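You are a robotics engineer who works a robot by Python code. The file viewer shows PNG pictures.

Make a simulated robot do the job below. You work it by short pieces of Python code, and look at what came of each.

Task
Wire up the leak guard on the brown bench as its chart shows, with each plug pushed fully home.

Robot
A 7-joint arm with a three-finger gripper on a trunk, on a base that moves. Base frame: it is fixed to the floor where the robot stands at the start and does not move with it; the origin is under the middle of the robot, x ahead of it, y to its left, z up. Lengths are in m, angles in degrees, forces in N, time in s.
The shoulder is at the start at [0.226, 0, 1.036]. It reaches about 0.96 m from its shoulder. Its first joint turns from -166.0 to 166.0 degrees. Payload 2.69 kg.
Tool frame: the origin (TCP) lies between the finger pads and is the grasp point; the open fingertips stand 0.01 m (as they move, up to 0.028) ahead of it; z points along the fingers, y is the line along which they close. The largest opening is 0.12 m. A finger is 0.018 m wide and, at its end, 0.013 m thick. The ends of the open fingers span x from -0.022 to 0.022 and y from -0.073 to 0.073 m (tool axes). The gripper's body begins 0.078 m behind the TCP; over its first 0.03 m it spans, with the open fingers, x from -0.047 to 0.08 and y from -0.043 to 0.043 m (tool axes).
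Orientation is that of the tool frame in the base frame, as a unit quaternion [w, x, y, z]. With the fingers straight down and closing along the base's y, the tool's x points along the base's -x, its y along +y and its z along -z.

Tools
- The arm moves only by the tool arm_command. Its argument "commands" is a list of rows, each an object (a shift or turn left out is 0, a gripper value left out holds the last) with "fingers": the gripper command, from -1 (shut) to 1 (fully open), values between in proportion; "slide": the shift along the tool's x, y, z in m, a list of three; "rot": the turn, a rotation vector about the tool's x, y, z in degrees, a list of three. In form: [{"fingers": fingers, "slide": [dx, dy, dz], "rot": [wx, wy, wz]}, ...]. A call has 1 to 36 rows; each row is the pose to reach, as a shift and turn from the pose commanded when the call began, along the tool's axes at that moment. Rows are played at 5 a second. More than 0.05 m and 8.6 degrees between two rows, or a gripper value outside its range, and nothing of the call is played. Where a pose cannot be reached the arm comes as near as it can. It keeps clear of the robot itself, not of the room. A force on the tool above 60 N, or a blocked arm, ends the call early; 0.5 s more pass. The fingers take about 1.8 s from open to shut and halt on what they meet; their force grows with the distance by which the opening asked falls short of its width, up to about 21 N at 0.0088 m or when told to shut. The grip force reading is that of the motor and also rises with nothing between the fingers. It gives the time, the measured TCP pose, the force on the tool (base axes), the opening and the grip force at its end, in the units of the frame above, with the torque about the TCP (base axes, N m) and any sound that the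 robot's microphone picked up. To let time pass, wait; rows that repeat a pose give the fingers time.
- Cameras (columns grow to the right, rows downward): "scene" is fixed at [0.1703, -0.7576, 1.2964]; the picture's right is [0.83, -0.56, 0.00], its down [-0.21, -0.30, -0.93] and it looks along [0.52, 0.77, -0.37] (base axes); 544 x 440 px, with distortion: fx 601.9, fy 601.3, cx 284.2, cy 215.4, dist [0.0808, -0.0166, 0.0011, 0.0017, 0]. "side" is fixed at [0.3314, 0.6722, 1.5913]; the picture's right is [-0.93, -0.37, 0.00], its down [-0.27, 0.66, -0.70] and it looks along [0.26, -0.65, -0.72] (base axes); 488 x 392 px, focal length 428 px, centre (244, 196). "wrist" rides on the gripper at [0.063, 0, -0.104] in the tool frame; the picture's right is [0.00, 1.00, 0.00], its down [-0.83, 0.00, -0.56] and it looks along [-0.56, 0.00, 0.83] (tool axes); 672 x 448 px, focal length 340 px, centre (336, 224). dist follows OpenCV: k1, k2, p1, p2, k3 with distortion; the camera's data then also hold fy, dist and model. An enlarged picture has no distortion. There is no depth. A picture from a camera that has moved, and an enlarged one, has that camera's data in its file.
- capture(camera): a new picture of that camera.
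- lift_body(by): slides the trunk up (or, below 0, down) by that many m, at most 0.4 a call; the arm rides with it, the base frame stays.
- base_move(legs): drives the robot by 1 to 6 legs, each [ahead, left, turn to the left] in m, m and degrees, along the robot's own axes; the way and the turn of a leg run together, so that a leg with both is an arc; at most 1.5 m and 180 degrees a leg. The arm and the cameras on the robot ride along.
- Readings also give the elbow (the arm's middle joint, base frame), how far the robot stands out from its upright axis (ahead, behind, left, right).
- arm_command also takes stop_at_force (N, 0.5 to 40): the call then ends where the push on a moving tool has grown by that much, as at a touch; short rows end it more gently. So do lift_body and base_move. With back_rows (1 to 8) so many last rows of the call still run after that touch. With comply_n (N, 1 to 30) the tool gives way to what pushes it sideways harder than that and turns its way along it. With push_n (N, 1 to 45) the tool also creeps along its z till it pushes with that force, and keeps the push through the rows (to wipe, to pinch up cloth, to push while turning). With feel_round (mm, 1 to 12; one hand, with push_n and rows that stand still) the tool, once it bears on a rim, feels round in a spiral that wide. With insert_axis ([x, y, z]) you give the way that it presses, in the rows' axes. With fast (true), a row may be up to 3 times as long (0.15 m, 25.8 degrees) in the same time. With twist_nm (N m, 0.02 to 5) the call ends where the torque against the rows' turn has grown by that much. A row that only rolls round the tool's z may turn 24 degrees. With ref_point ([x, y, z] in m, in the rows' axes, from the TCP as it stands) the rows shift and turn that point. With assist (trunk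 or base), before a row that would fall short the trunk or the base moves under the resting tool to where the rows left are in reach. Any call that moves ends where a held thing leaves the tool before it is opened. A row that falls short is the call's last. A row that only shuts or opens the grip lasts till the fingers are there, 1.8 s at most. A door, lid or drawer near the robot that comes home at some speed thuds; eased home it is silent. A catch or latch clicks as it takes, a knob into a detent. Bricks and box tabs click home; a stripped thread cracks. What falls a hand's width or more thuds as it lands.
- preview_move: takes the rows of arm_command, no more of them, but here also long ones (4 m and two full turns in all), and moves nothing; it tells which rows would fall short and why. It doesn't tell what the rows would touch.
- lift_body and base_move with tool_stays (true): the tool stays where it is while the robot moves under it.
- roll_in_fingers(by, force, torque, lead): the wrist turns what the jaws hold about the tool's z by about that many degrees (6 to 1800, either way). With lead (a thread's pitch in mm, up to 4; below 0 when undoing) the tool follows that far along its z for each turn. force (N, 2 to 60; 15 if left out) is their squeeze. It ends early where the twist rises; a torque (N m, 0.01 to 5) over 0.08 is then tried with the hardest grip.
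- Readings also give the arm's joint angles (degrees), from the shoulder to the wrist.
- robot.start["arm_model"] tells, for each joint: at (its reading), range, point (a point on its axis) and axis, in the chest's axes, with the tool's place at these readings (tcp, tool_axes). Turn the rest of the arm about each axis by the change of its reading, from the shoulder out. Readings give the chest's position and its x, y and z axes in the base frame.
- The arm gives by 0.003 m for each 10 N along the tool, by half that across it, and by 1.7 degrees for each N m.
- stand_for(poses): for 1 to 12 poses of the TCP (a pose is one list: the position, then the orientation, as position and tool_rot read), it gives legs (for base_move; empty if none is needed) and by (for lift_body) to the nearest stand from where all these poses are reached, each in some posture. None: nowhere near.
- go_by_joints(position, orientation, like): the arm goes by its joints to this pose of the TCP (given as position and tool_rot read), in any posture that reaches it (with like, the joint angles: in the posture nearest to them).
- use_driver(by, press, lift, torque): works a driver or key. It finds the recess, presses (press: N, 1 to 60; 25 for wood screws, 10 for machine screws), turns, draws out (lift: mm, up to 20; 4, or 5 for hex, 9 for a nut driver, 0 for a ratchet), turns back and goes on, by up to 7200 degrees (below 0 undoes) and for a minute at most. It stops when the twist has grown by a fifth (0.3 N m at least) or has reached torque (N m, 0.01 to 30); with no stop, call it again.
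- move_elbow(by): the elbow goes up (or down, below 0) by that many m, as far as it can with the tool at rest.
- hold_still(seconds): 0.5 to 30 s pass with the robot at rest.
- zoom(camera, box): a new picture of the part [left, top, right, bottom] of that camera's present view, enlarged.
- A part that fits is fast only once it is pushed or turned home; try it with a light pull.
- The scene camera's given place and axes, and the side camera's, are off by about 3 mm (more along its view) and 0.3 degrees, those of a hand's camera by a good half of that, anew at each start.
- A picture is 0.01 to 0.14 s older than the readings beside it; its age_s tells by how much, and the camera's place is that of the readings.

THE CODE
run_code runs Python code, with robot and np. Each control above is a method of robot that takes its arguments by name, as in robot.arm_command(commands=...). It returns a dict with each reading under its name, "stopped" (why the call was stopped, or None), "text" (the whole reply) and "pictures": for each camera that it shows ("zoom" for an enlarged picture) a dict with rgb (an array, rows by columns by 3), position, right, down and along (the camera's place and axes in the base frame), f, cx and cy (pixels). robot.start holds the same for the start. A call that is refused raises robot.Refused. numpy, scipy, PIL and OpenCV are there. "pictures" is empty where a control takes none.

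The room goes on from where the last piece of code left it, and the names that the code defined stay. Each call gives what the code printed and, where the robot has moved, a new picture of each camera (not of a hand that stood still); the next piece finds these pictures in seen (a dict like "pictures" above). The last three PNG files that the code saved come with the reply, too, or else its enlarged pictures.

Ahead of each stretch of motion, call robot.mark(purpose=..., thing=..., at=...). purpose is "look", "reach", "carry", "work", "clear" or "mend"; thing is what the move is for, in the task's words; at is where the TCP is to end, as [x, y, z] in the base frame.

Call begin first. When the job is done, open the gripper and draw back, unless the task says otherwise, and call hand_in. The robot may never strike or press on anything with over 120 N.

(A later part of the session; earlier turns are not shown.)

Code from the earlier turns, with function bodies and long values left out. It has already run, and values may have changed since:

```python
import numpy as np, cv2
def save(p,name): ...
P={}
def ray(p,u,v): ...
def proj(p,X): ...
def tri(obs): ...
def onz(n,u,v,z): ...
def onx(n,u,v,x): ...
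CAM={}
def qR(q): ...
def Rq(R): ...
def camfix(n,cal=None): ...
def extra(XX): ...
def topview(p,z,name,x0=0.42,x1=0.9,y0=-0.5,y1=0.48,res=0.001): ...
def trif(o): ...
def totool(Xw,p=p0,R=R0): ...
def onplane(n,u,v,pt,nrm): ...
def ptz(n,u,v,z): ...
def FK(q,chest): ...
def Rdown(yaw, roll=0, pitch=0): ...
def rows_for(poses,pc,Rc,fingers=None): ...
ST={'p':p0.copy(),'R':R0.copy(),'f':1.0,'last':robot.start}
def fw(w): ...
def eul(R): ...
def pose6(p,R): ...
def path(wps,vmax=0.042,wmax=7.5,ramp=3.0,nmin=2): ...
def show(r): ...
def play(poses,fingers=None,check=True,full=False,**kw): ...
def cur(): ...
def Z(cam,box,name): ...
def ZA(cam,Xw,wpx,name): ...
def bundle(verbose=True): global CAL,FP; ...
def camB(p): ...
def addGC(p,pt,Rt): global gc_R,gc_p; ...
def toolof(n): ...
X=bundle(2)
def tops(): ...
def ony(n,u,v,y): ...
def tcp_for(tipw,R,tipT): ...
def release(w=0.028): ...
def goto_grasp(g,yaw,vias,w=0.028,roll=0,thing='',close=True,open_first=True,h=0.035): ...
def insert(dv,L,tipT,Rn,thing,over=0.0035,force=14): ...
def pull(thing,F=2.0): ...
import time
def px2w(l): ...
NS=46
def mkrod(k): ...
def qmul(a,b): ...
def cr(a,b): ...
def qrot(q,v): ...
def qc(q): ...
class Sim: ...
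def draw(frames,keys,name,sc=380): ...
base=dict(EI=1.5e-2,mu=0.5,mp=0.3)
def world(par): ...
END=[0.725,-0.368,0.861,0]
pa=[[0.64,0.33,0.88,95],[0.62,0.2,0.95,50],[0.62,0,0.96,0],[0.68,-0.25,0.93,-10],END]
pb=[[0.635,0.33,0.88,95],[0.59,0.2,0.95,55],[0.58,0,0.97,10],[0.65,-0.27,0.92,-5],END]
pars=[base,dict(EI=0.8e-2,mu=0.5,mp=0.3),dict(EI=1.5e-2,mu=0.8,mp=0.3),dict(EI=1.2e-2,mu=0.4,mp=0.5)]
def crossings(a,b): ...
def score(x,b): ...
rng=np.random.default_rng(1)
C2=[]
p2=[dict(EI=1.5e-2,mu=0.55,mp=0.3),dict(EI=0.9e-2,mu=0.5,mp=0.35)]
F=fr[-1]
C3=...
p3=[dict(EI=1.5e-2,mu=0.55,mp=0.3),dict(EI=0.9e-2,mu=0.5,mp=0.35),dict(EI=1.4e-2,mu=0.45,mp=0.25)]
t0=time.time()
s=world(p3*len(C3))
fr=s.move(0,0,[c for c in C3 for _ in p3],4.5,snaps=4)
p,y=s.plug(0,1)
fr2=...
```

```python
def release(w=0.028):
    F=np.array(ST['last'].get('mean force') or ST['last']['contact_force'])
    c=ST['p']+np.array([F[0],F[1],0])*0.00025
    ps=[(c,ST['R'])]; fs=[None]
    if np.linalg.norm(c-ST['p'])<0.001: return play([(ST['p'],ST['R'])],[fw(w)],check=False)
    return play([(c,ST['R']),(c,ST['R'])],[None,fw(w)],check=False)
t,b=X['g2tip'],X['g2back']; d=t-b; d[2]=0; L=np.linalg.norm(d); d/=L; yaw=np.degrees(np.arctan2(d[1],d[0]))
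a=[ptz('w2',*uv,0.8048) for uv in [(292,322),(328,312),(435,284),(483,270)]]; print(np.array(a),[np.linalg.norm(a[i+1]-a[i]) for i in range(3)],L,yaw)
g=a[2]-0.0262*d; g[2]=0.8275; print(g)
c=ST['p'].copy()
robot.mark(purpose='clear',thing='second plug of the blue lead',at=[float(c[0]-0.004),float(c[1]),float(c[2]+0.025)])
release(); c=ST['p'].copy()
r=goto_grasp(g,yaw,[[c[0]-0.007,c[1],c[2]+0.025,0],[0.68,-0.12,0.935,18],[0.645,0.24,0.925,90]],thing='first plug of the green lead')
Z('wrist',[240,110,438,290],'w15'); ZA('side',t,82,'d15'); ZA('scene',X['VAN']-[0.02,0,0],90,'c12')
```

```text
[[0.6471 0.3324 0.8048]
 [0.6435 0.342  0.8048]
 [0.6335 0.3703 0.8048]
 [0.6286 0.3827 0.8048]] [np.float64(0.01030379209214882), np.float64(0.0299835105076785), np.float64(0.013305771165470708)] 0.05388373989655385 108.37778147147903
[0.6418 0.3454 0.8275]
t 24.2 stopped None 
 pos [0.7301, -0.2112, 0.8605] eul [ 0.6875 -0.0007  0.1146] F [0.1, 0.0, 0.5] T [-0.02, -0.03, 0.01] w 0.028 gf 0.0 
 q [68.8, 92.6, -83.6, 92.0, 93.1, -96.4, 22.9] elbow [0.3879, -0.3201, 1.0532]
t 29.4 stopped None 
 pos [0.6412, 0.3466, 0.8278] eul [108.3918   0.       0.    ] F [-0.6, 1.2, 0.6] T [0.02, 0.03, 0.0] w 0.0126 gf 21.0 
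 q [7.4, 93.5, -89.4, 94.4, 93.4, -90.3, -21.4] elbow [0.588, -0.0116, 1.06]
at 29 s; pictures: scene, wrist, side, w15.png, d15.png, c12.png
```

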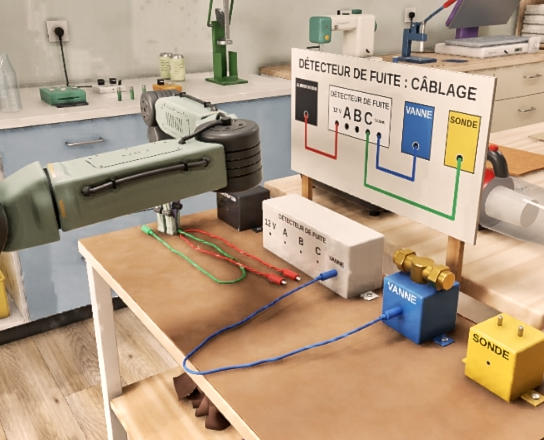

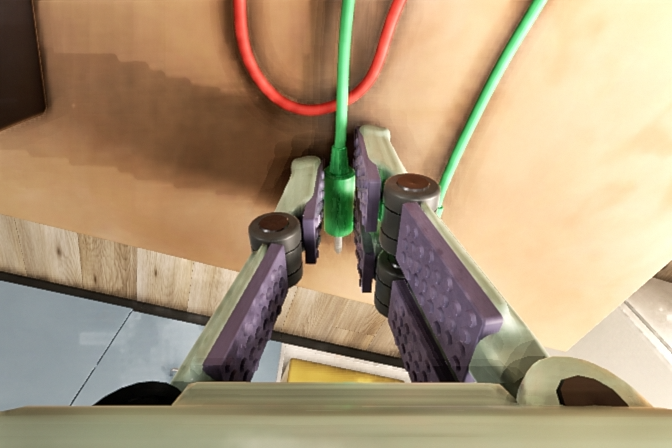

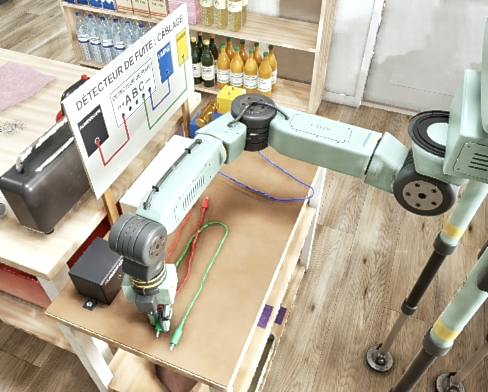

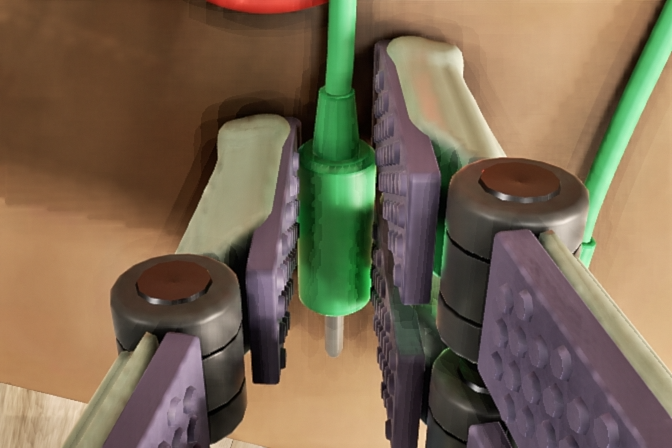

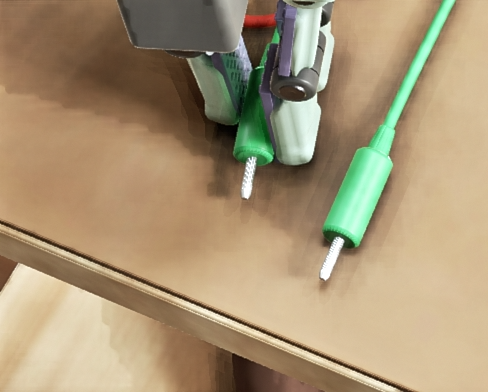

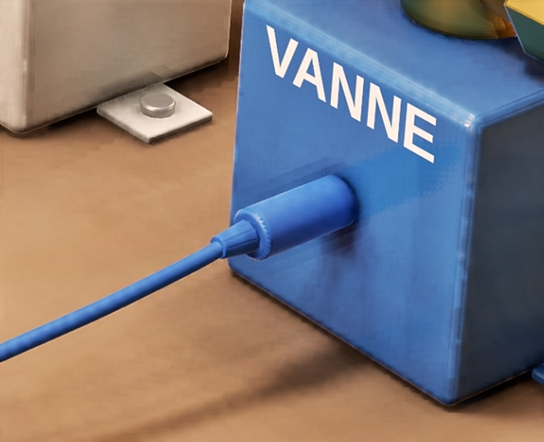

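```python
addGC(P['w15'],*cur()); pc,Rc=toolof('w15')
t,e=trif([('w15',333.5,353),('d15',245.5,197)]); print('tip',t,totool(t,pc,Rc),e)
tipT=np.array([-0.0385,-0.0004,0.0232])
S=X['SON']; Rn=Rdown(0); g=tcp_for(S+[-0.008,0.0005,0.0008],Rn,tipT); print(g)
ps=path([[0.64,0.33,0.88,100],[0.61,0.2,0.95,80],[0.60,0,0.99,40],[0.645,-0.27,0.93,5],[0.683,-0.36,0.872,0],[*g,0]],vmax=0.038,wmax=7)
print(len(ps))
robot.mark(purpose='carry',thing='green plug to the SONDE socket',at=[float(v) for v in g])
r=play(ps)
Z('wrist',[260,190,420,297],'w16'); ZA('scene',S-[0.02,0,0],90,'c16'); ZA('side',S-[0.02,0,0],82,'d16')
```

```text
tip [0.6275 0.3825 0.8049] [-0.0385 -0.0005  0.023 ] [np.float64(1.9), np.float64(1.9)]
[ 0.7094 -0.367   0.8622]
26
t 35.1 stopped None 
 pos [0.7085, -0.3676, 0.8645] eul [-0.1146 -0.0003 -0.3438] F [0.4, 0.6, -0.1] T [0.02, 0.03, -0.01] w 0.0126 gf 20.9 
 q [75.6, 94.7, -86.2, 76.4, 93.4, -94.9, 1.3] elbow [0.3506, -0.3385, 1.0676]
at 35 s; pictures: scene, wrist, side, w16.png, c16.png, d16.png
```

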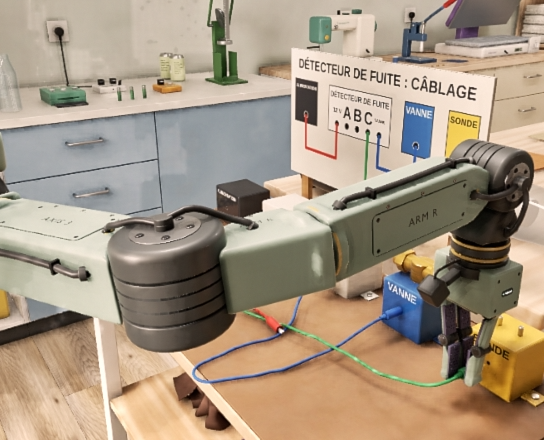

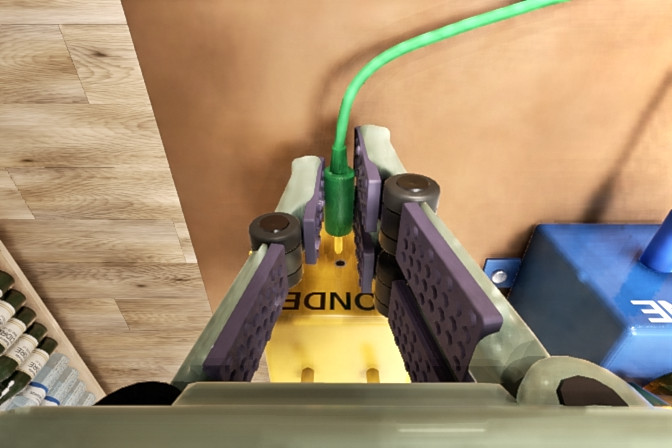

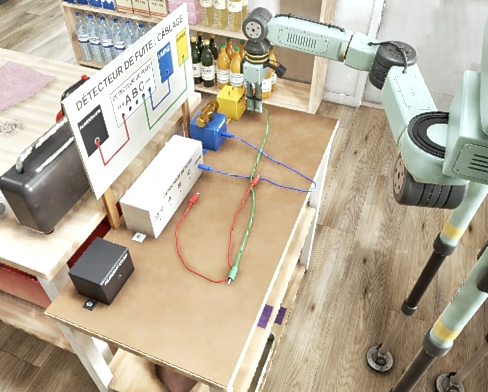

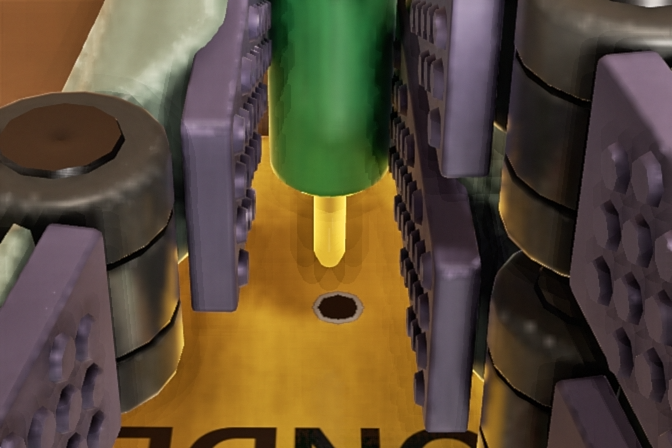

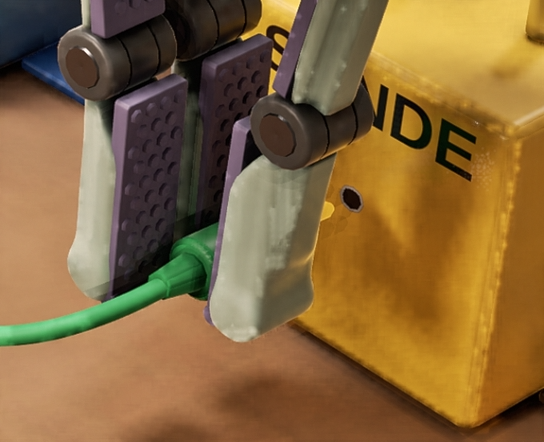

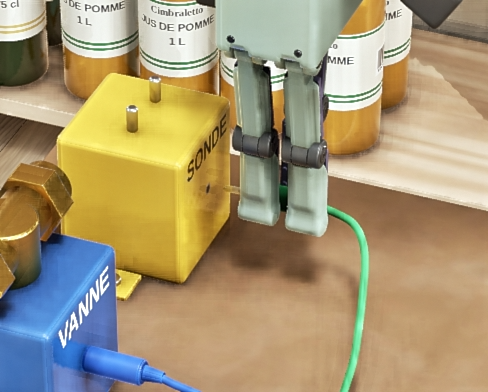

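```python
addGC(P['w16'],*cur())
t,e=trif([('w16',329.5,263),('c16',332,209),('d16',224,189)]); print('tip',t,e)
h,e=trif([('w16',338,307.5),('c16',351,198.5),('d16',208.5,189)]); print('hole',h,e,'hole-tip',h-t)
t_,e=trif([('w16',329.5,263),('c16',332,209)]);h_,e=trif([('w16',338,307.5),('c16',351,198.5)]); print(h_-t_)
def pull(thing,F=2.0):
    r=ST['last']; push=-r['contact_force'][0]
    pp=ST['p']-np.array([(push+F)*0.00032,0,0])
    robot.mark(purpose='work',thing=thing,at=[float(v) for v in pp])
    r=play([(pp,ST['R'])]*3); print('mean',r.get('mean force'))
    return r
def insert(dv,L,tipT,Rn,thing,over=0.004,force=24):
    holec=ST['p']+ST['R']@tipT+dv
    xs=[-0.004,-0.001]+list(np.linspace(0.002,L+over,int(np.ceil((L+over)/0.004))))
    ps=[(tcp_for(holec+[x,0,0],Rn,tipT),Rn) for x in xs]
    robot.mark(purpose='work',thing=thing,at=[float(v) for v in tcp_for(holec+[L,0,0],Rn,tipT)])
    r=play(ps,stop_at_force=force,full=True)
    print('depth',(np.array(r['position'])+Rn@tipT-holec))
    return r
dv=((h-t)+(h_-t_))/2
assert np.abs(dv[1:]).max()<0.003
r=insert(dv,0.0137,tipT,Rdown(0),'push the green plug home in SONDE',force=22)
if 'snap' in r['text'] and not r['stopped']: pull('light pull on the green plug')
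Z('wrist',[260,160,420,290],'w9'); ZA('scene',S-[0.02,0,0],90,'c9'); ZA('side',S-[0.02,0,0],82,'d9')
```

```text
tip [ 0.7476 -0.3676  0.8393] [np.float64(1.4), np.float64(1.3), np.float64(0.6)]
hole [ 0.7557 -0.3664  0.838 ] [np.float64(1.4), np.float64(1.2), np.float64(0.5)] hole-tip [ 0.0081  0.0012 -0.0013]
[ 0.0079  0.0011 -0.0012]
t: 37.0
position: [0.7303, -0.3662, 0.8623]
tool_rot: [-0.008, 0.003, 1.0, -0.002]
contact_force: [-13.2, 1.2, -0.1]
wrist_torque: [0.01, 0.25, -0.01]
gripper_width: 0.0126
gripper_force: 20.6
joint angles: [71.2, 94.4, -86.4, 70.6, 92.7, -95.8, -0.1]
elbow: [0.3756, -0.3262, 1.0657]
joints allow a turn about the tool's z of: [170.0, -170.0]
trunk travel left (down, up): [-0.612, 0.001]
robot x, y, heading: [0.001, -0.0002, 0.1]
stands out: [0.778, 0.306, 0.306, 0.415]
chest position: [0.1254, 0.0004, 1.0348]
chest axes: [[1.0, -0.0001, 0.0008], [0.0001, 1.0, 0.0], [-0.0008, 0.0, 1.0]]
depth [ 0.0129 -0.0003  0.0013]
at 37 s; pictures: scene, wrist, side, w9.png, c9.png, d9.png
```

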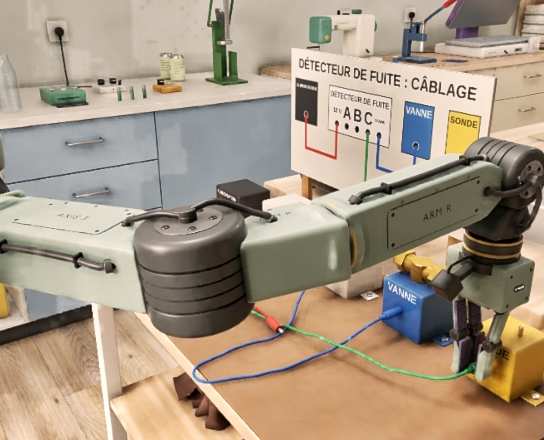

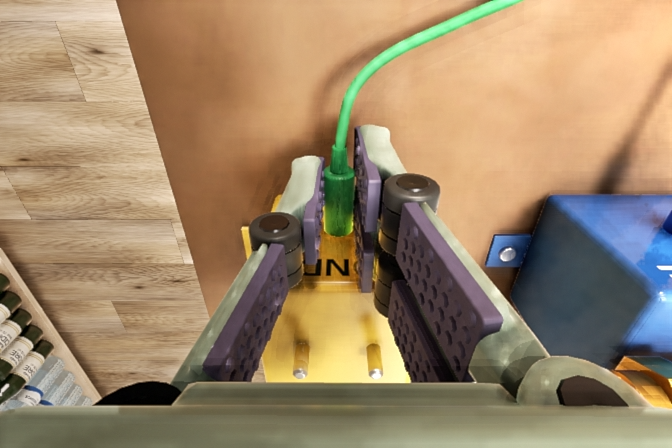

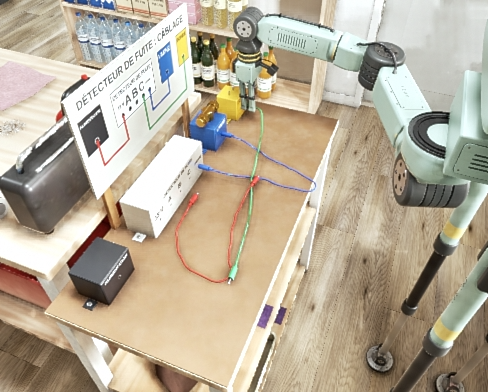

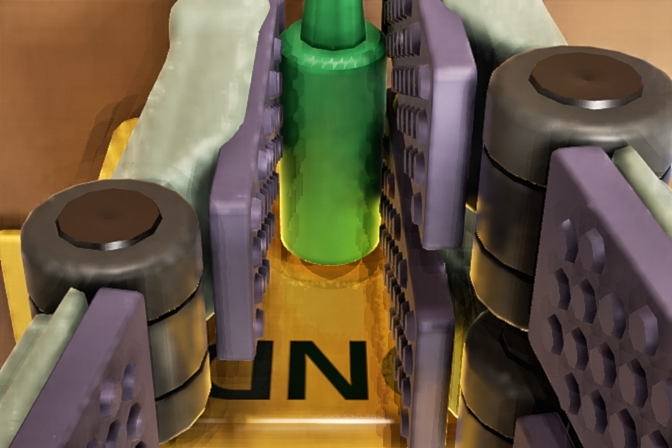

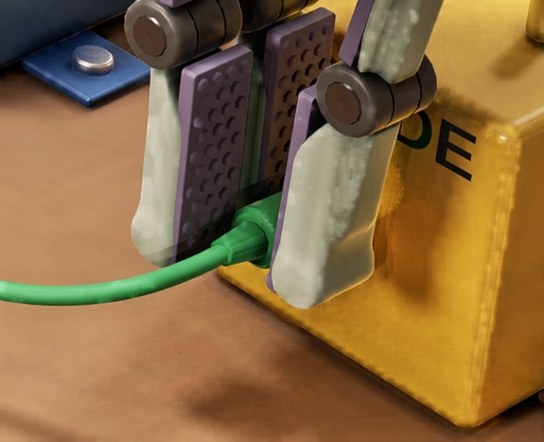

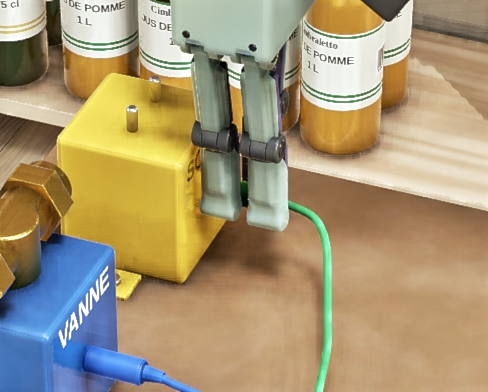

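```python
a,e=trif([('c16',163,288),('d16',328,211)]); print(a,e)
a=ony('c16',163,288,t[1]); b=ony('c9',224,253,h[1]); print(a,b,b-a,'tip-boot',t-a,'hole-boot',h-b)
Z('wrist',[284,200,396,275],'w17'); ZA('side',S,40,'d17'); ZA('scene',S-[0.01,0,0],60,'c17')
```

```text
[ 0.6917 -0.3695  0.8414] [np.float64(2.4), np.float64(2.4)]
[ 0.6967 -0.3676  0.8401] [ 0.7168 -0.3664  0.8398] [ 0.0201  0.0012 -0.0004] tip-boot [ 0.0509  0.     -0.0008] hole-boot [ 0.0389  0.     -0.0018]
at 37 s; pictures: w17.png, d17.png, c17.png
```

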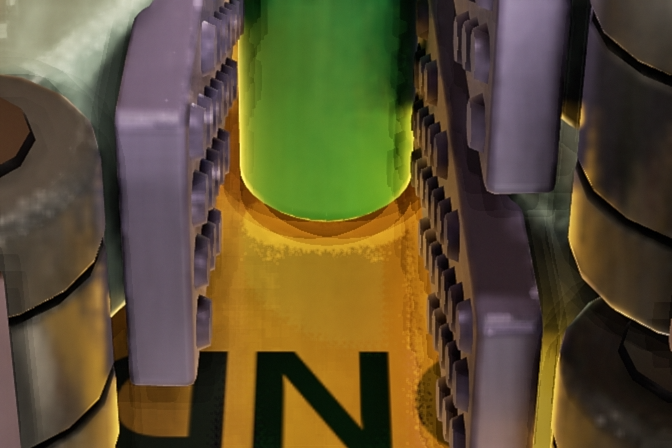

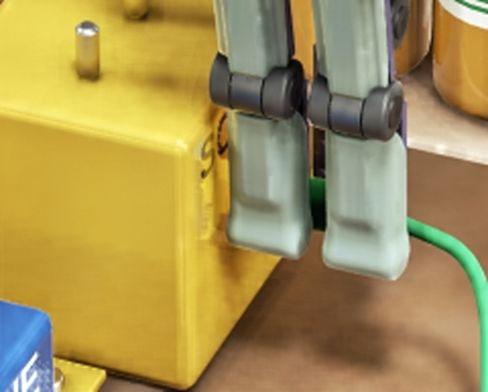

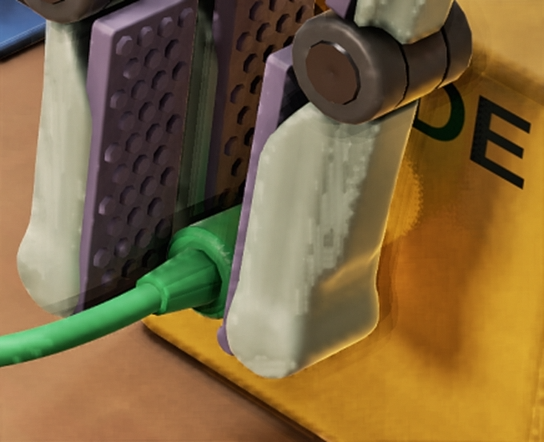

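```python
c=ST['p'].copy(); Rn=ST['R']
ps=[(c+np.array([x,0,0]),Rn) for x in [0.0012,0.0024,0.0035]]
robot.mark(purpose='work',thing='push the green plug home in SONDE',at=[float(v) for v in cur()[0]+[0.002,0,0]])
r=play(ps,stop_at_force=16,full=True)
Z('wrist',[284,200,396,275],'w17'); ZA('scene',S-[0.02,0,0],90,'c9')
```

```text
t: 37.8
position: [0.7299, -0.3673, 0.8624]
tool_rot: [-0.009, 0.003, 1.0, -0.002]
contact_force: [-18.6, 1.1, 1.4]
wrist_torque: [0.0, 0.27, 0.06]
gripper_width: 0.0126
gripper_force: 21.1
joint angles: [70.7, 94.4, -86.4, 69.9, 92.7, -96.0, -0.3]
elbow: [0.3775, -0.3281, 1.0638]
joints allow a turn about the tool's z of: [170.0, -170.0]
trunk travel left (down, up): [-0.612, 0.001]
robot x, y, heading: [0.001, -0.0002, 0.1]
stands out: [0.78, 0.306, 0.306, 0.414]
chest position: [0.1255, -0.0001, 1.0346]
chest axes: [[1.0, -0.0002, 0.0011], [0.0002, 1.0, 0.0], [-0.0011, 0.0, 1.0]]
heard: snap
at 38 s; pictures: scene, wrist, side, w17.png, c9.png
```

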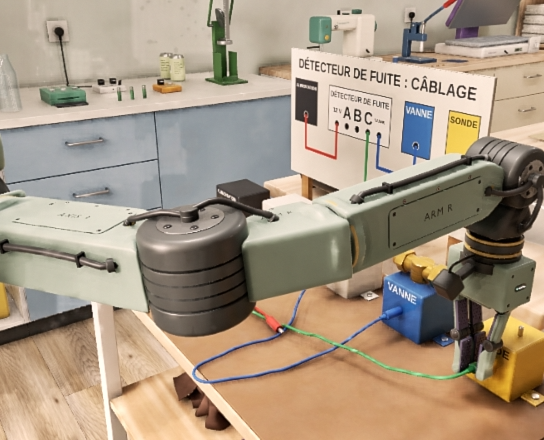

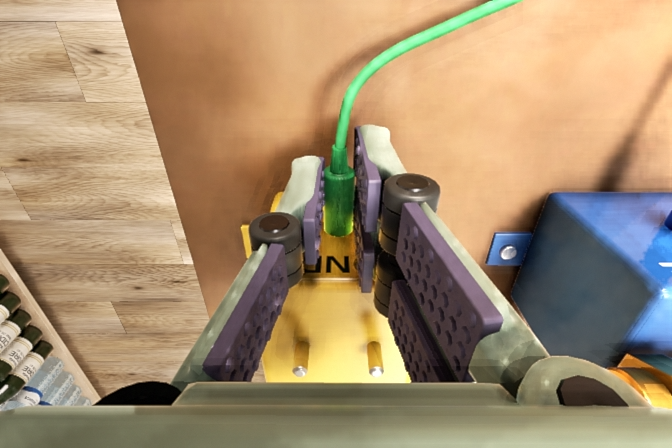

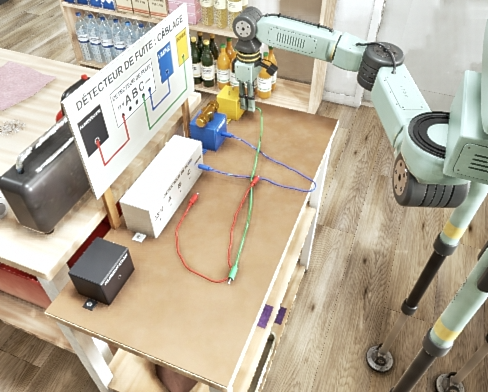

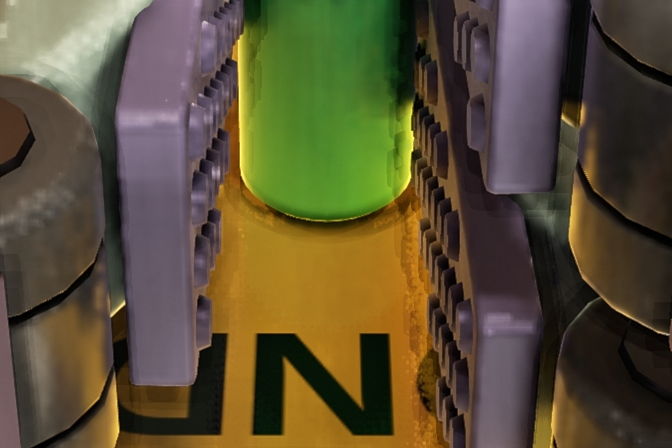

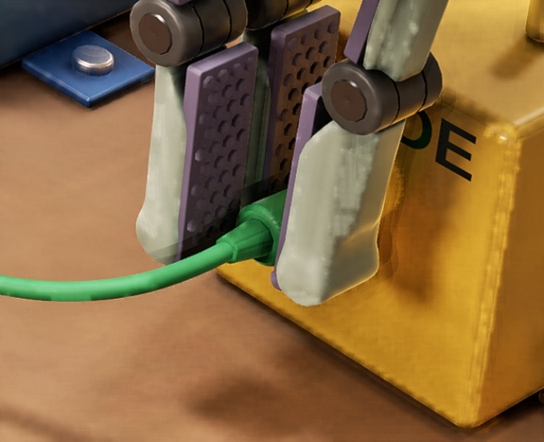

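```python
def pull(thing,F=2.0,k=0.00035):
    r=ST['last']; push=-r['contact_force'][0]
    pp=ST['p']-np.array([(push+F)*k,0,0])
    robot.mark(purpose='work',thing=thing,at=[float(v) for v in pp])
    r=play([(pp,ST['R'])]*3); print('mean',r.get('mean force'))
    return r
pull('light pull on the green plug')
Z('wrist',[284,200,396,275],'w17')
Z('side',[205,245,265,295],'d18'); Z('side',[215,150,295,240],'d19'); Z('scene',[235,295,315,360],'c19')
```

```text
t 38.5 stopped None 
 pos [0.7304, -0.3665, 0.8623] eul [-0.4588  0.1128 -0.4588] F [1.0, -3.6, -2.1] T [-0.05, 0.04, -0.1] w 0.0126 gf 21.1 
 q [71.8, 95.0, -87.0, 71.6, 93.3, -94.5, 0.4] elbow [0.3726, -0.3302, 1.0657]
mean [-0.57, -2.95, -2.19]
at 39 s; pictures: scene, wrist, side, d18.png, d19.png, c19.png
```

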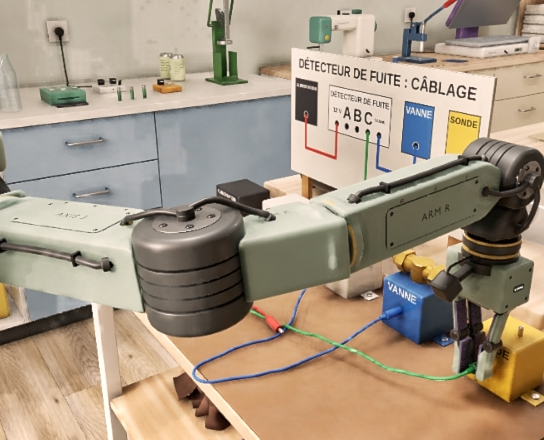

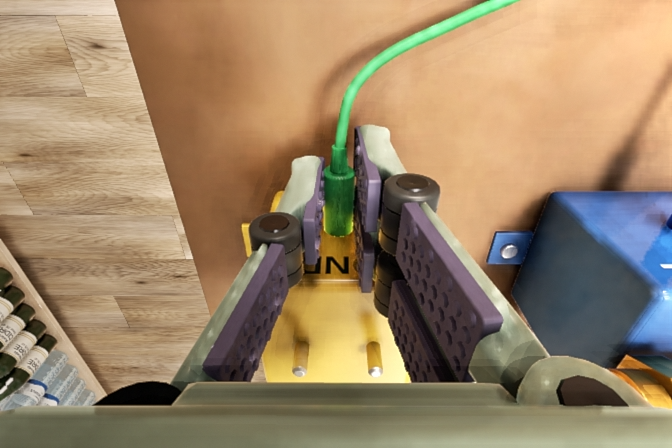

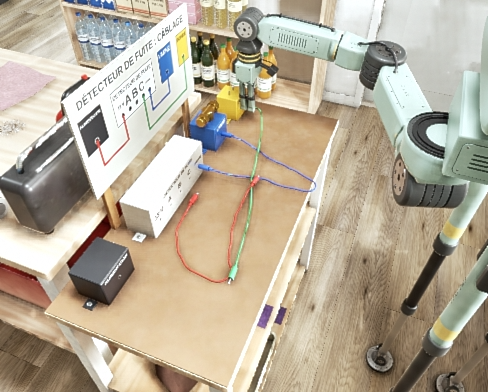

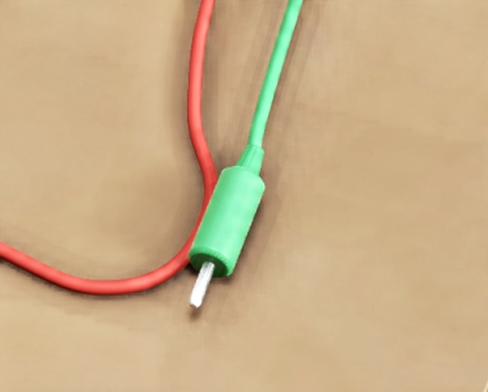

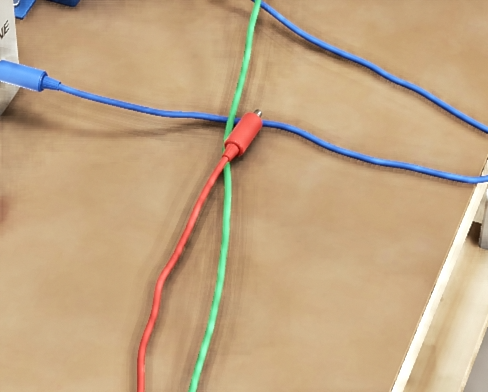

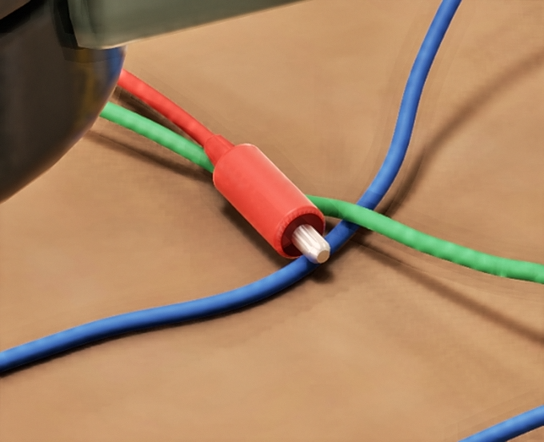

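```python
Z('side',[150,110,350,300],'d20'); topview(camfix('d20'),0.801,'t_side.png',x0=0.42,x1=0.8,y0=-0.4,y1=0.42,res=0.0008);
```

```text
at 39 s; pictures: d20.png, t_side.png
```

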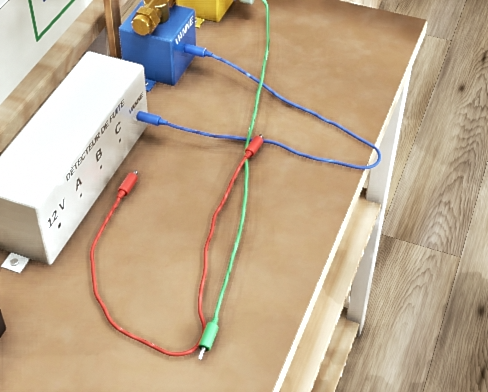

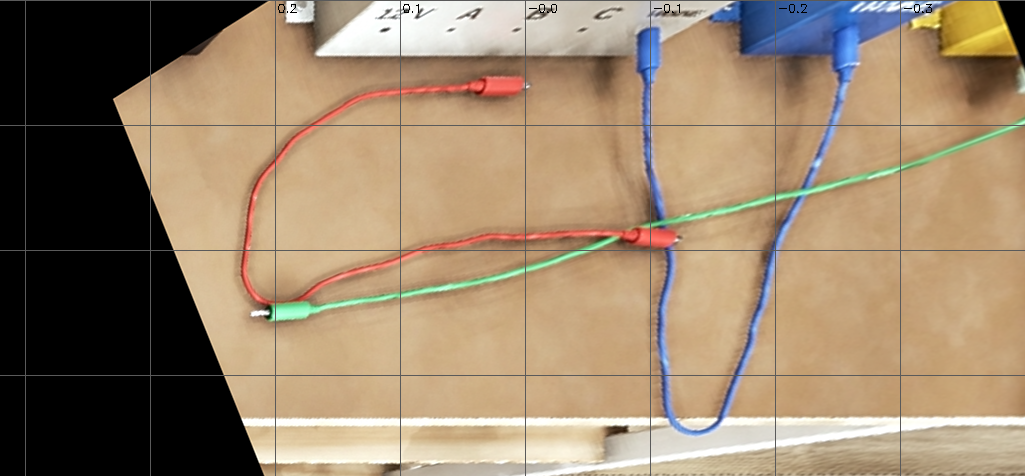

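```python
Z('scene',[230,280,480,400],'c21'); Z('side',[225,100,305,200],'d21'); Z('side',[170,180,220,230],'d22')
pc,Rc=toolof('w7')
for nm,uv,xx in [('single knuckle',(174,281),0.0115),('knuckle edge',(111,300),0.0105),('pair knuckle',(519,180),0.0245),('pair edge',(589,200),0.0235)]:
    print(nm,totool(onplane('w7',*uv,pc+Rc[:,0]*xx,Rc[:,0]),pc,Rc))
pc,Rc=toolof('w5')
for uv,xx in [((563,395),0.0245),((520,385),0.0235),((607,385),0.0235)]:
    P['_w']=dict(P['w5'],f=340.0,cx=336.0,cy=224.0); CAM['_w']='wrist'
    print('base',totool(onplane('_w',*uv,pc+Rc[:,0]*xx,Rc[:,0]),pc,Rc))
print('r1 tip',trif([('c19',322,256),('d19',259,112)]),'r1 boot',trif([('c19',211,143),('d19',225,160)]))
print('green over blue',trif([('c19',352,213),('d19',231,122)]))
print('g1',ptz('d18',195,305,0.8048),ptz('d18',255,148,0.8048))
```

```text
single knuckle [ 0.0115 -0.017  -0.0259]
knuckle edge [ 0.0105 -0.0237 -0.0282]
pair knuckle [ 0.0245  0.0197 -0.0265]
pair edge [ 0.0235  0.0264 -0.0289]
base [ 0.0245  0.0273 -0.082 ]
base [ 0.0235  0.0233 -0.0802]
base [ 0.0235  0.0343 -0.0802]
r1 tip (array([ 0.6078, -0.1196,  0.8044]), [np.float64(0.0), np.float64(0.0)]) r1 boot (array([ 0.6109, -0.0697,  0.8073]), [np.float64(0.0), np.float64(0.0)])
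green over blue (array([ 0.6227, -0.1075,  0.8028]), [np.float64(1.5), np.float64(1.5)])
g1 [0.5479 0.2211 0.8048] [0.5526 0.1673 0.8048]
at 39 s; pictures: c21.png, d21.png, d22.png
```

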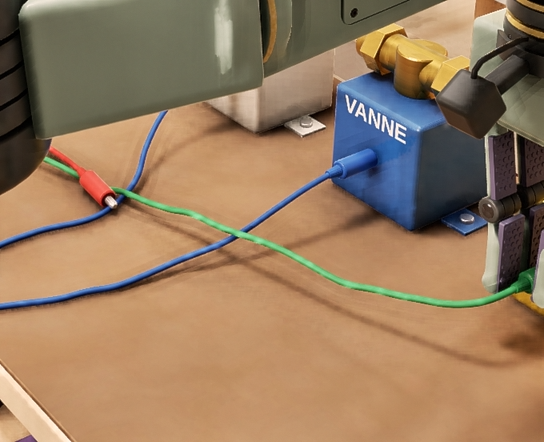

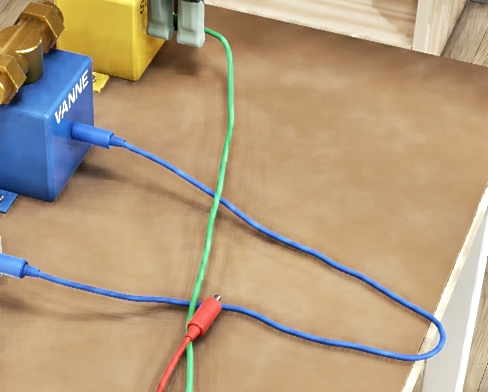

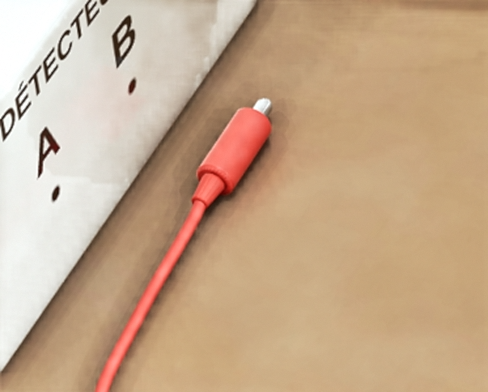

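```python
p=ZA('side',[0.6,0.21,0.8],82,'d23')
im=np.asarray(p['rgb']).astype(int); m=(im[...,0]-im[...,1]>75)&(im[...,0]-im[...,2]>75)
vs,us=np.nonzero(m); W=np.array([ptz('d23',u+0.5,v+0.5,0.800) for u,v in zip(us[::3],vs[::3])])
for x in np.arange(0.565,0.68,0.01):
    k=(abs(W[:,0]-x)<0.003)&(W[:,1]>0.195)
    if k.any(): print(round(x,3),W[k,1].mean().round(4),np.ptp(W[k,1]).round(4))
print('r2',ptz('d22',265,101,0.8048),ptz('d22',200,201,0.8048))
```

```text
0.565 0.2162 0.0117
0.575 0.2226 0.0062
0.585 0.2243 0.0041
0.595 0.2235 0.0046
0.605 0.2219 0.0045
0.615 0.2208 0.0046
0.625 0.2198 0.0043
0.635 0.2184 0.0046
0.645 0.2163 0.0054
0.655 0.2122 0.0068
0.665 0.2048 0.0091
0.675 0.1971 0.0054
r2 [0.7305 0.0001 0.8048] [0.7299 0.0482 0.8048]
at 39 s; pictures: d23.png
```

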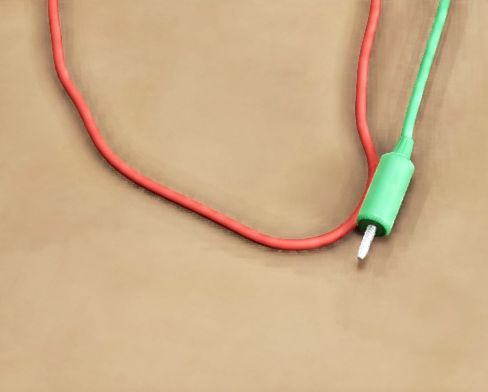

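```python
c=ST['p'].copy()
robot.mark(purpose='clear',thing='first plug of the green lead',at=[float(c[0]-0.004),float(c[1]),float(c[2]+0.025)])
play([(ST['p'],ST['R'])],[fw(0.028)],check=False)
g=np.array([0.603,0.2222,0.8262]); yaw=-7
ps=path([[c[0]-0.007,c[1],c[2]+0.025,0],[0.675,-0.27,0.925,-1],[0.615,0.12,0.915,-6],[g[0],g[1],g[2]+0.03,yaw],[*g,yaw]],vmax=0.04); n=len(ps)
fs=list(np.interp(np.arange(n),[4,n-4],[fw(0.028),fw(0.020)]))
robot.mark(purpose='mend',thing='loop of the red lead, which the green lead dragged along',at=[float(v) for v in g])
r=play(ps+[ps[-1]],fs+[-1])
Z('wrist',[240,90,438,290],'w24'); ZA('scene',X['SON']-[0.02,0,0],90,'c24')
```

```text
t 39.7 stopped None 
 pos [0.7304, -0.3666, 0.8623] eul [-0.4584 -0.0018 -0.4584] F [-0.9, 0.9, -0.5] T [-0.02, -0.03, -0.01] w 0.0277 gf 0.0 
 q [71.7, 94.9, -87.0, 71.5, 93.2, -94.5, 0.4] elbow [0.3726, -0.3302, 1.0657]
t 44.9 stopped None 
 pos [0.6012, 0.2235, 0.8271] eul [-7.1095 -0.1286 -0.2217] F [-0.3, 1.5, 1.8] T [0.05, 0.01, -0.01] w 0.0039 gf 20.5 
 q [27.4, 104.0, -94.3, 116.7, 100.7, -80.2, 95.1] elbow [0.5531, -0.1314, 1.1178]
at 45 s; pictures: scene, wrist, side, w24.png, c24.png
```

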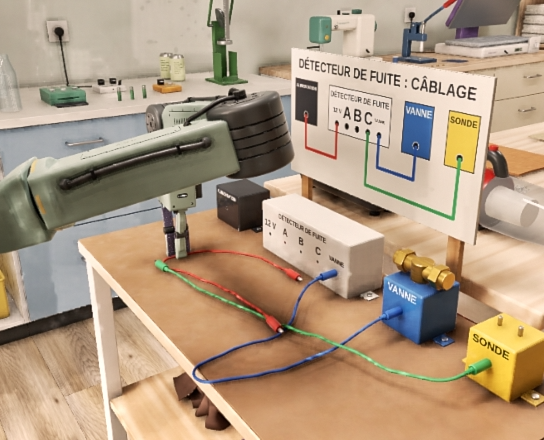

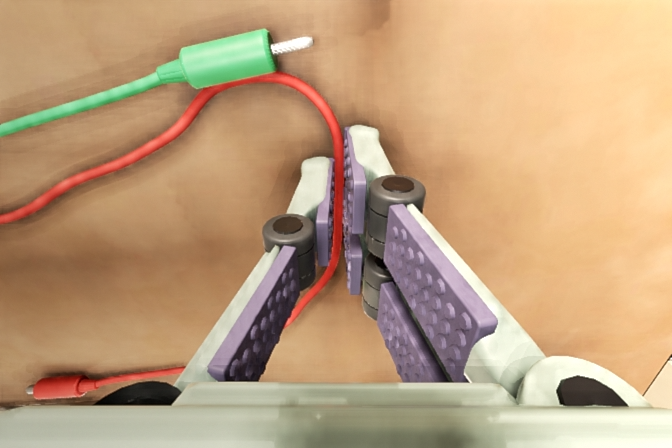

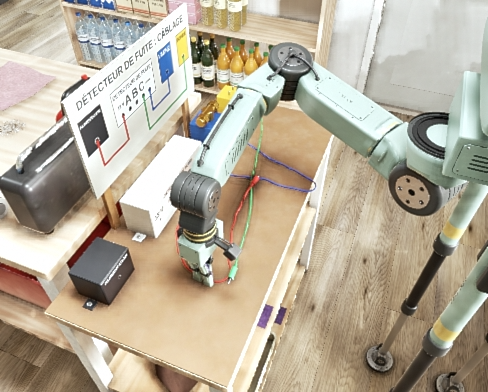

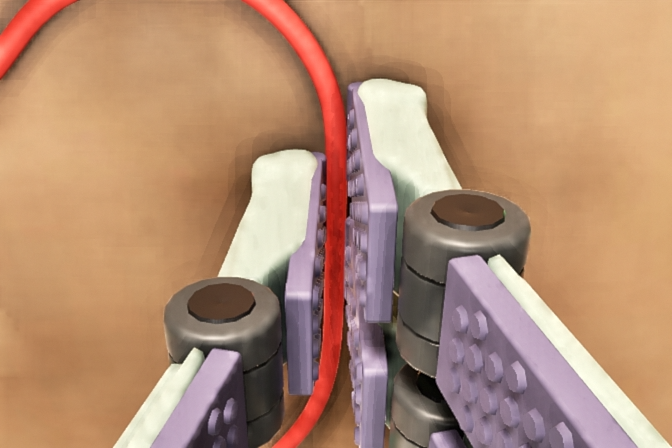

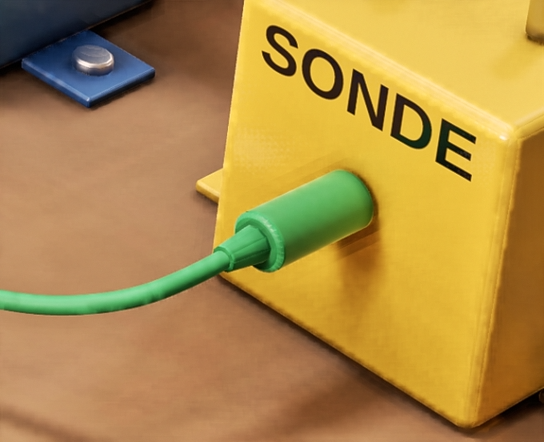

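```python
e=[0.622,0.383,0.8295,-7]
ps=path([[0.617,0.262,0.836,-7],[0.622,0.345,0.836,-7],e],vmax=0.024,ramp=2)
robot.mark(purpose='mend',thing='draw the red lead back off the green and blue leads',at=e[:3])
r=play(ps)
Z('side',[130,150,330,350],'d20'); topview(camfix('d20'),0.801,'t_side.png',x0=0.42,x1=0.8,y0=-0.25,y1=0.45,res=0.0008);
Z('scene',[130,200,330,360],'c25')
```

```text
t 47.1 stopped None 
 pos [0.6197, 0.382, 0.8294] eul [-7.1091 -0.2501 -0.3289] F [0.6, 0.0, 0.2] T [-0.03, 0.0, -0.03] w 0.0039 gf 20.7 
 q [1.4, 101.0, -96.6, 92.1, 100.7, -83.5, 96.6] elbow [0.58, 0.0254, 1.098]
at 47 s; pictures: scene, wrist, side, d20.png, t_side.png, c25.png
```

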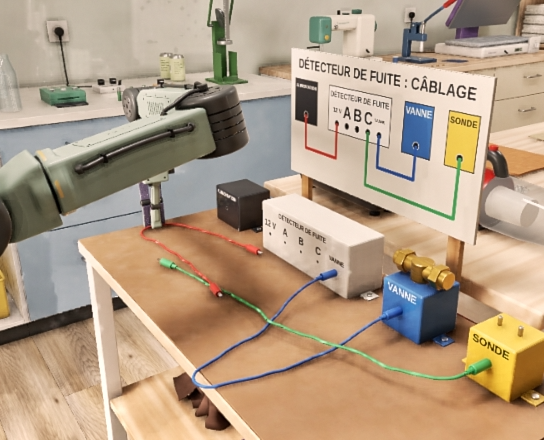

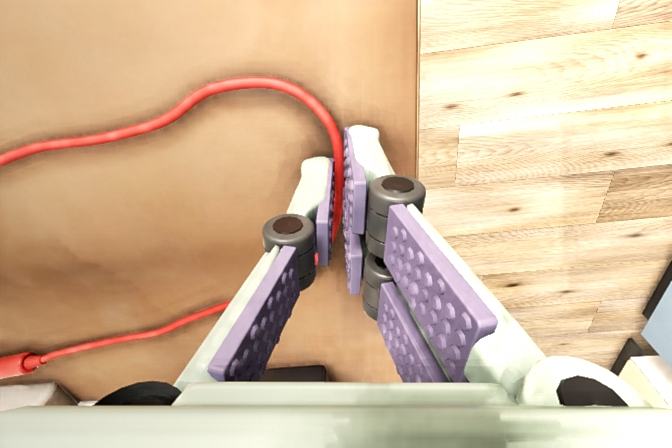

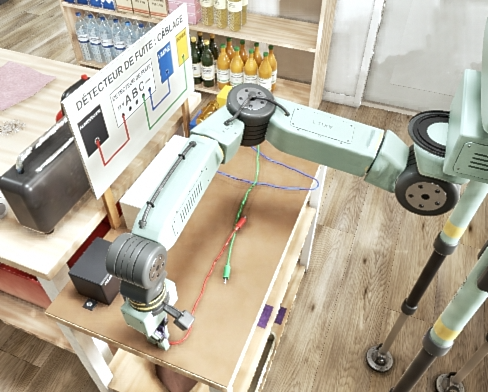

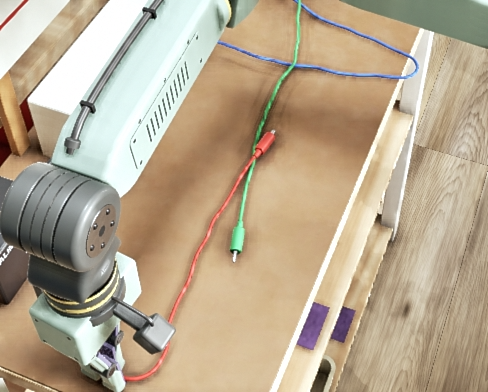

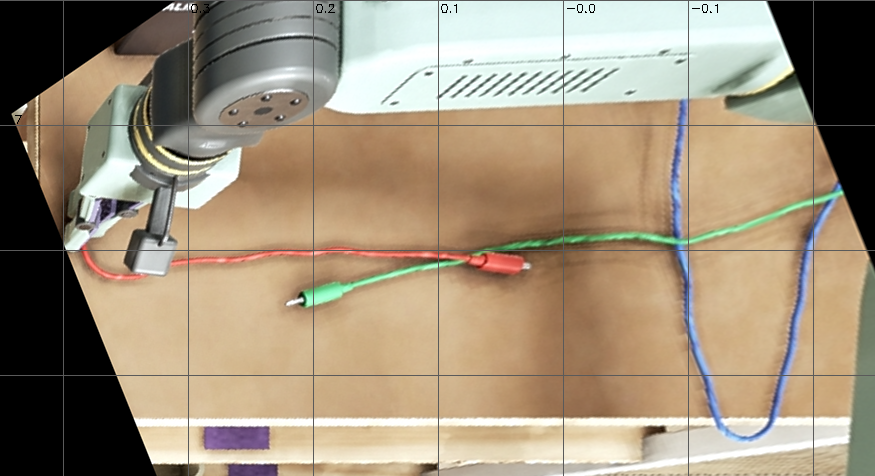

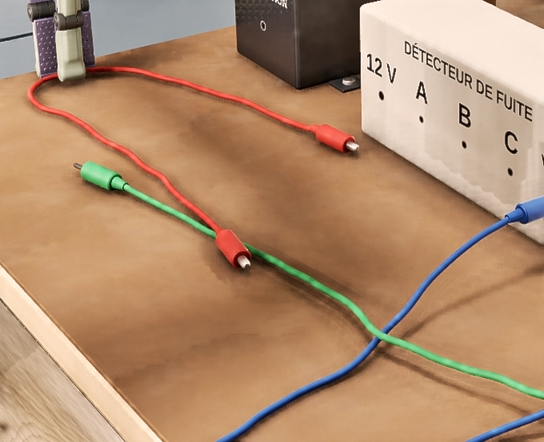

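```python
ZA('scene',[0.59,0.06,0.805],90,'c26'); ZA('side',[0.585,0.11,0.805],82,'d26'); ZA('scene',[0.72,0.15,0.805],90,'c27')
```

```text
at 47 s; pictures: c26.png, d26.png, c27.png
```

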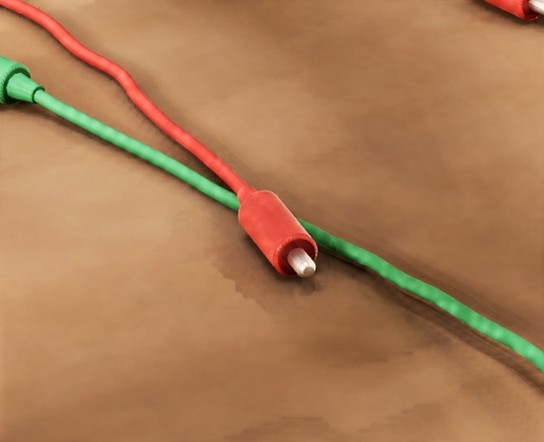

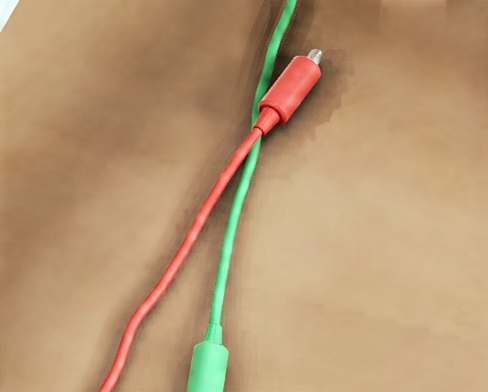

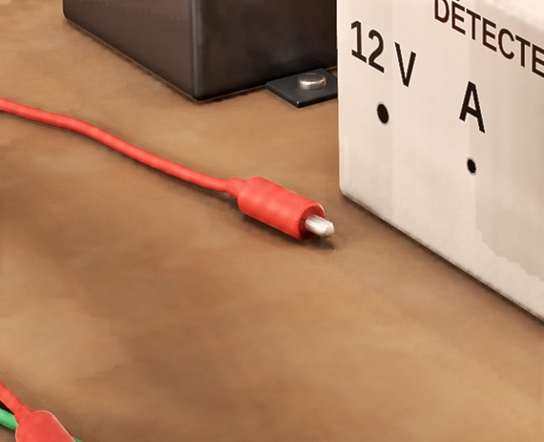

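```python
t,b=ptz('c27',332,229,0.8048),ptz('c27',226,185,0.8048); print('r2',t,b,np.degrees(np.arctan2(*(t-b)[1::-1])))
print('r1',trif([('c26',310,269),('d26',317,51)]),trif([('c26',243,191),('d26',258,132)]))
def cable(n,col,z=0.800):
    im=np.asarray(P[n]['rgb']).astype(int)
    m=(im[...,0]-im[...,1]>75)&(im[...,0]-im[...,2]>75) if col=='r' else (im[...,1]-im[...,0]>30)&(im[...,1]-im[...,2]>20)
    vs,us=np.nonzero(m); p=camfix(n)
    d=np.outer((us+0.5-p['cx'])/p['f'],p['right'])+np.outer((vs+0.5-p['cy'])/p['f'],p['down'])+p['along']
    return p['position']+d*((z-p['position'][2])/d[:,2])[:,None]
for n in ['d26','c26']:
    Wr,Wg=cable(n,'r'),cable(n,'g')
    print(n,[(round(y,2),float(Wr[(abs(Wr[:,1]-y)<0.003)&(Wr[:,0]<0.65),0].mean().round(4)),float(Wg[abs(Wg[:,1]-y)<0.003,0].mean().round(4))) for y in np.arange(0.09,0.2,0.015).tolist()])
```

```text
r2 [0.7333 0.1347 0.8048] [0.7229 0.1833 0.8048] -77.91058947537731
r1 (array([0.5862, 0.0298, 0.8047]), [np.float64(0.1), np.float64(0.1)]) (array([0.5918, 0.0795, 0.8056]), [np.float64(0.1), np.float64(0.1)])
d26 [(0.09, 0.5957, 0.5902), (0.1, 0.5969, 0.5881), (0.12, 0.5975, 0.5854), (0.14, 0.5973, 0.5818), (0.15, 0.5978, 0.5779), (0.16, 0.5992, 0.5736), (0.18, 0.601, 0.5685), (0.2, 0.5991, 0.5655)]
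c26 [(0.09, 0.5973, 0.5905), (0.1, 0.598, 0.5884), (0.12, 0.5983, 0.5859), (0.14, 0.5978, 0.5827), (0.15, 0.5982, 0.5796), (0.16, 0.5996, 0.5767), (0.18, 0.6015, 0.5726), (0.2, 0.5995, 0.5733)]
at 47 s; pictures: none, as the robot has not moved
```

```python
e=[0.570,0.400,0.8285,-7]
ps=path([e],vmax=0.02,ramp=1.5)
robot.mark(purpose='mend',thing='draw the red lead clear of the detector box',at=e[:3])
r=play(ps)
ZA('scene',[0.585,0.10,0.805],90,'c26'); ZA('side',[0.58,0.13,0.805],82,'d26'); ZA('scene',[0.72,0.18,0.805],90,'c27')
```

```text
t 48.8 stopped None 
 pos [0.5686, 0.4006, 0.8292] eul [-7.1091 -0.2501 -0.3289] F [0.0, 0.2, 0.1] T [0.0, -0.02, 0.0] w 0.0039 gf 21.3 
 q [-1.2, 102.3, -96.2, 97.3, 101.4, -82.7, 104.3] elbow [0.5783, 0.0423, 1.1032]
at 49 s; pictures: scene, wrist, side, c26.png, d26.png, c27.png
```

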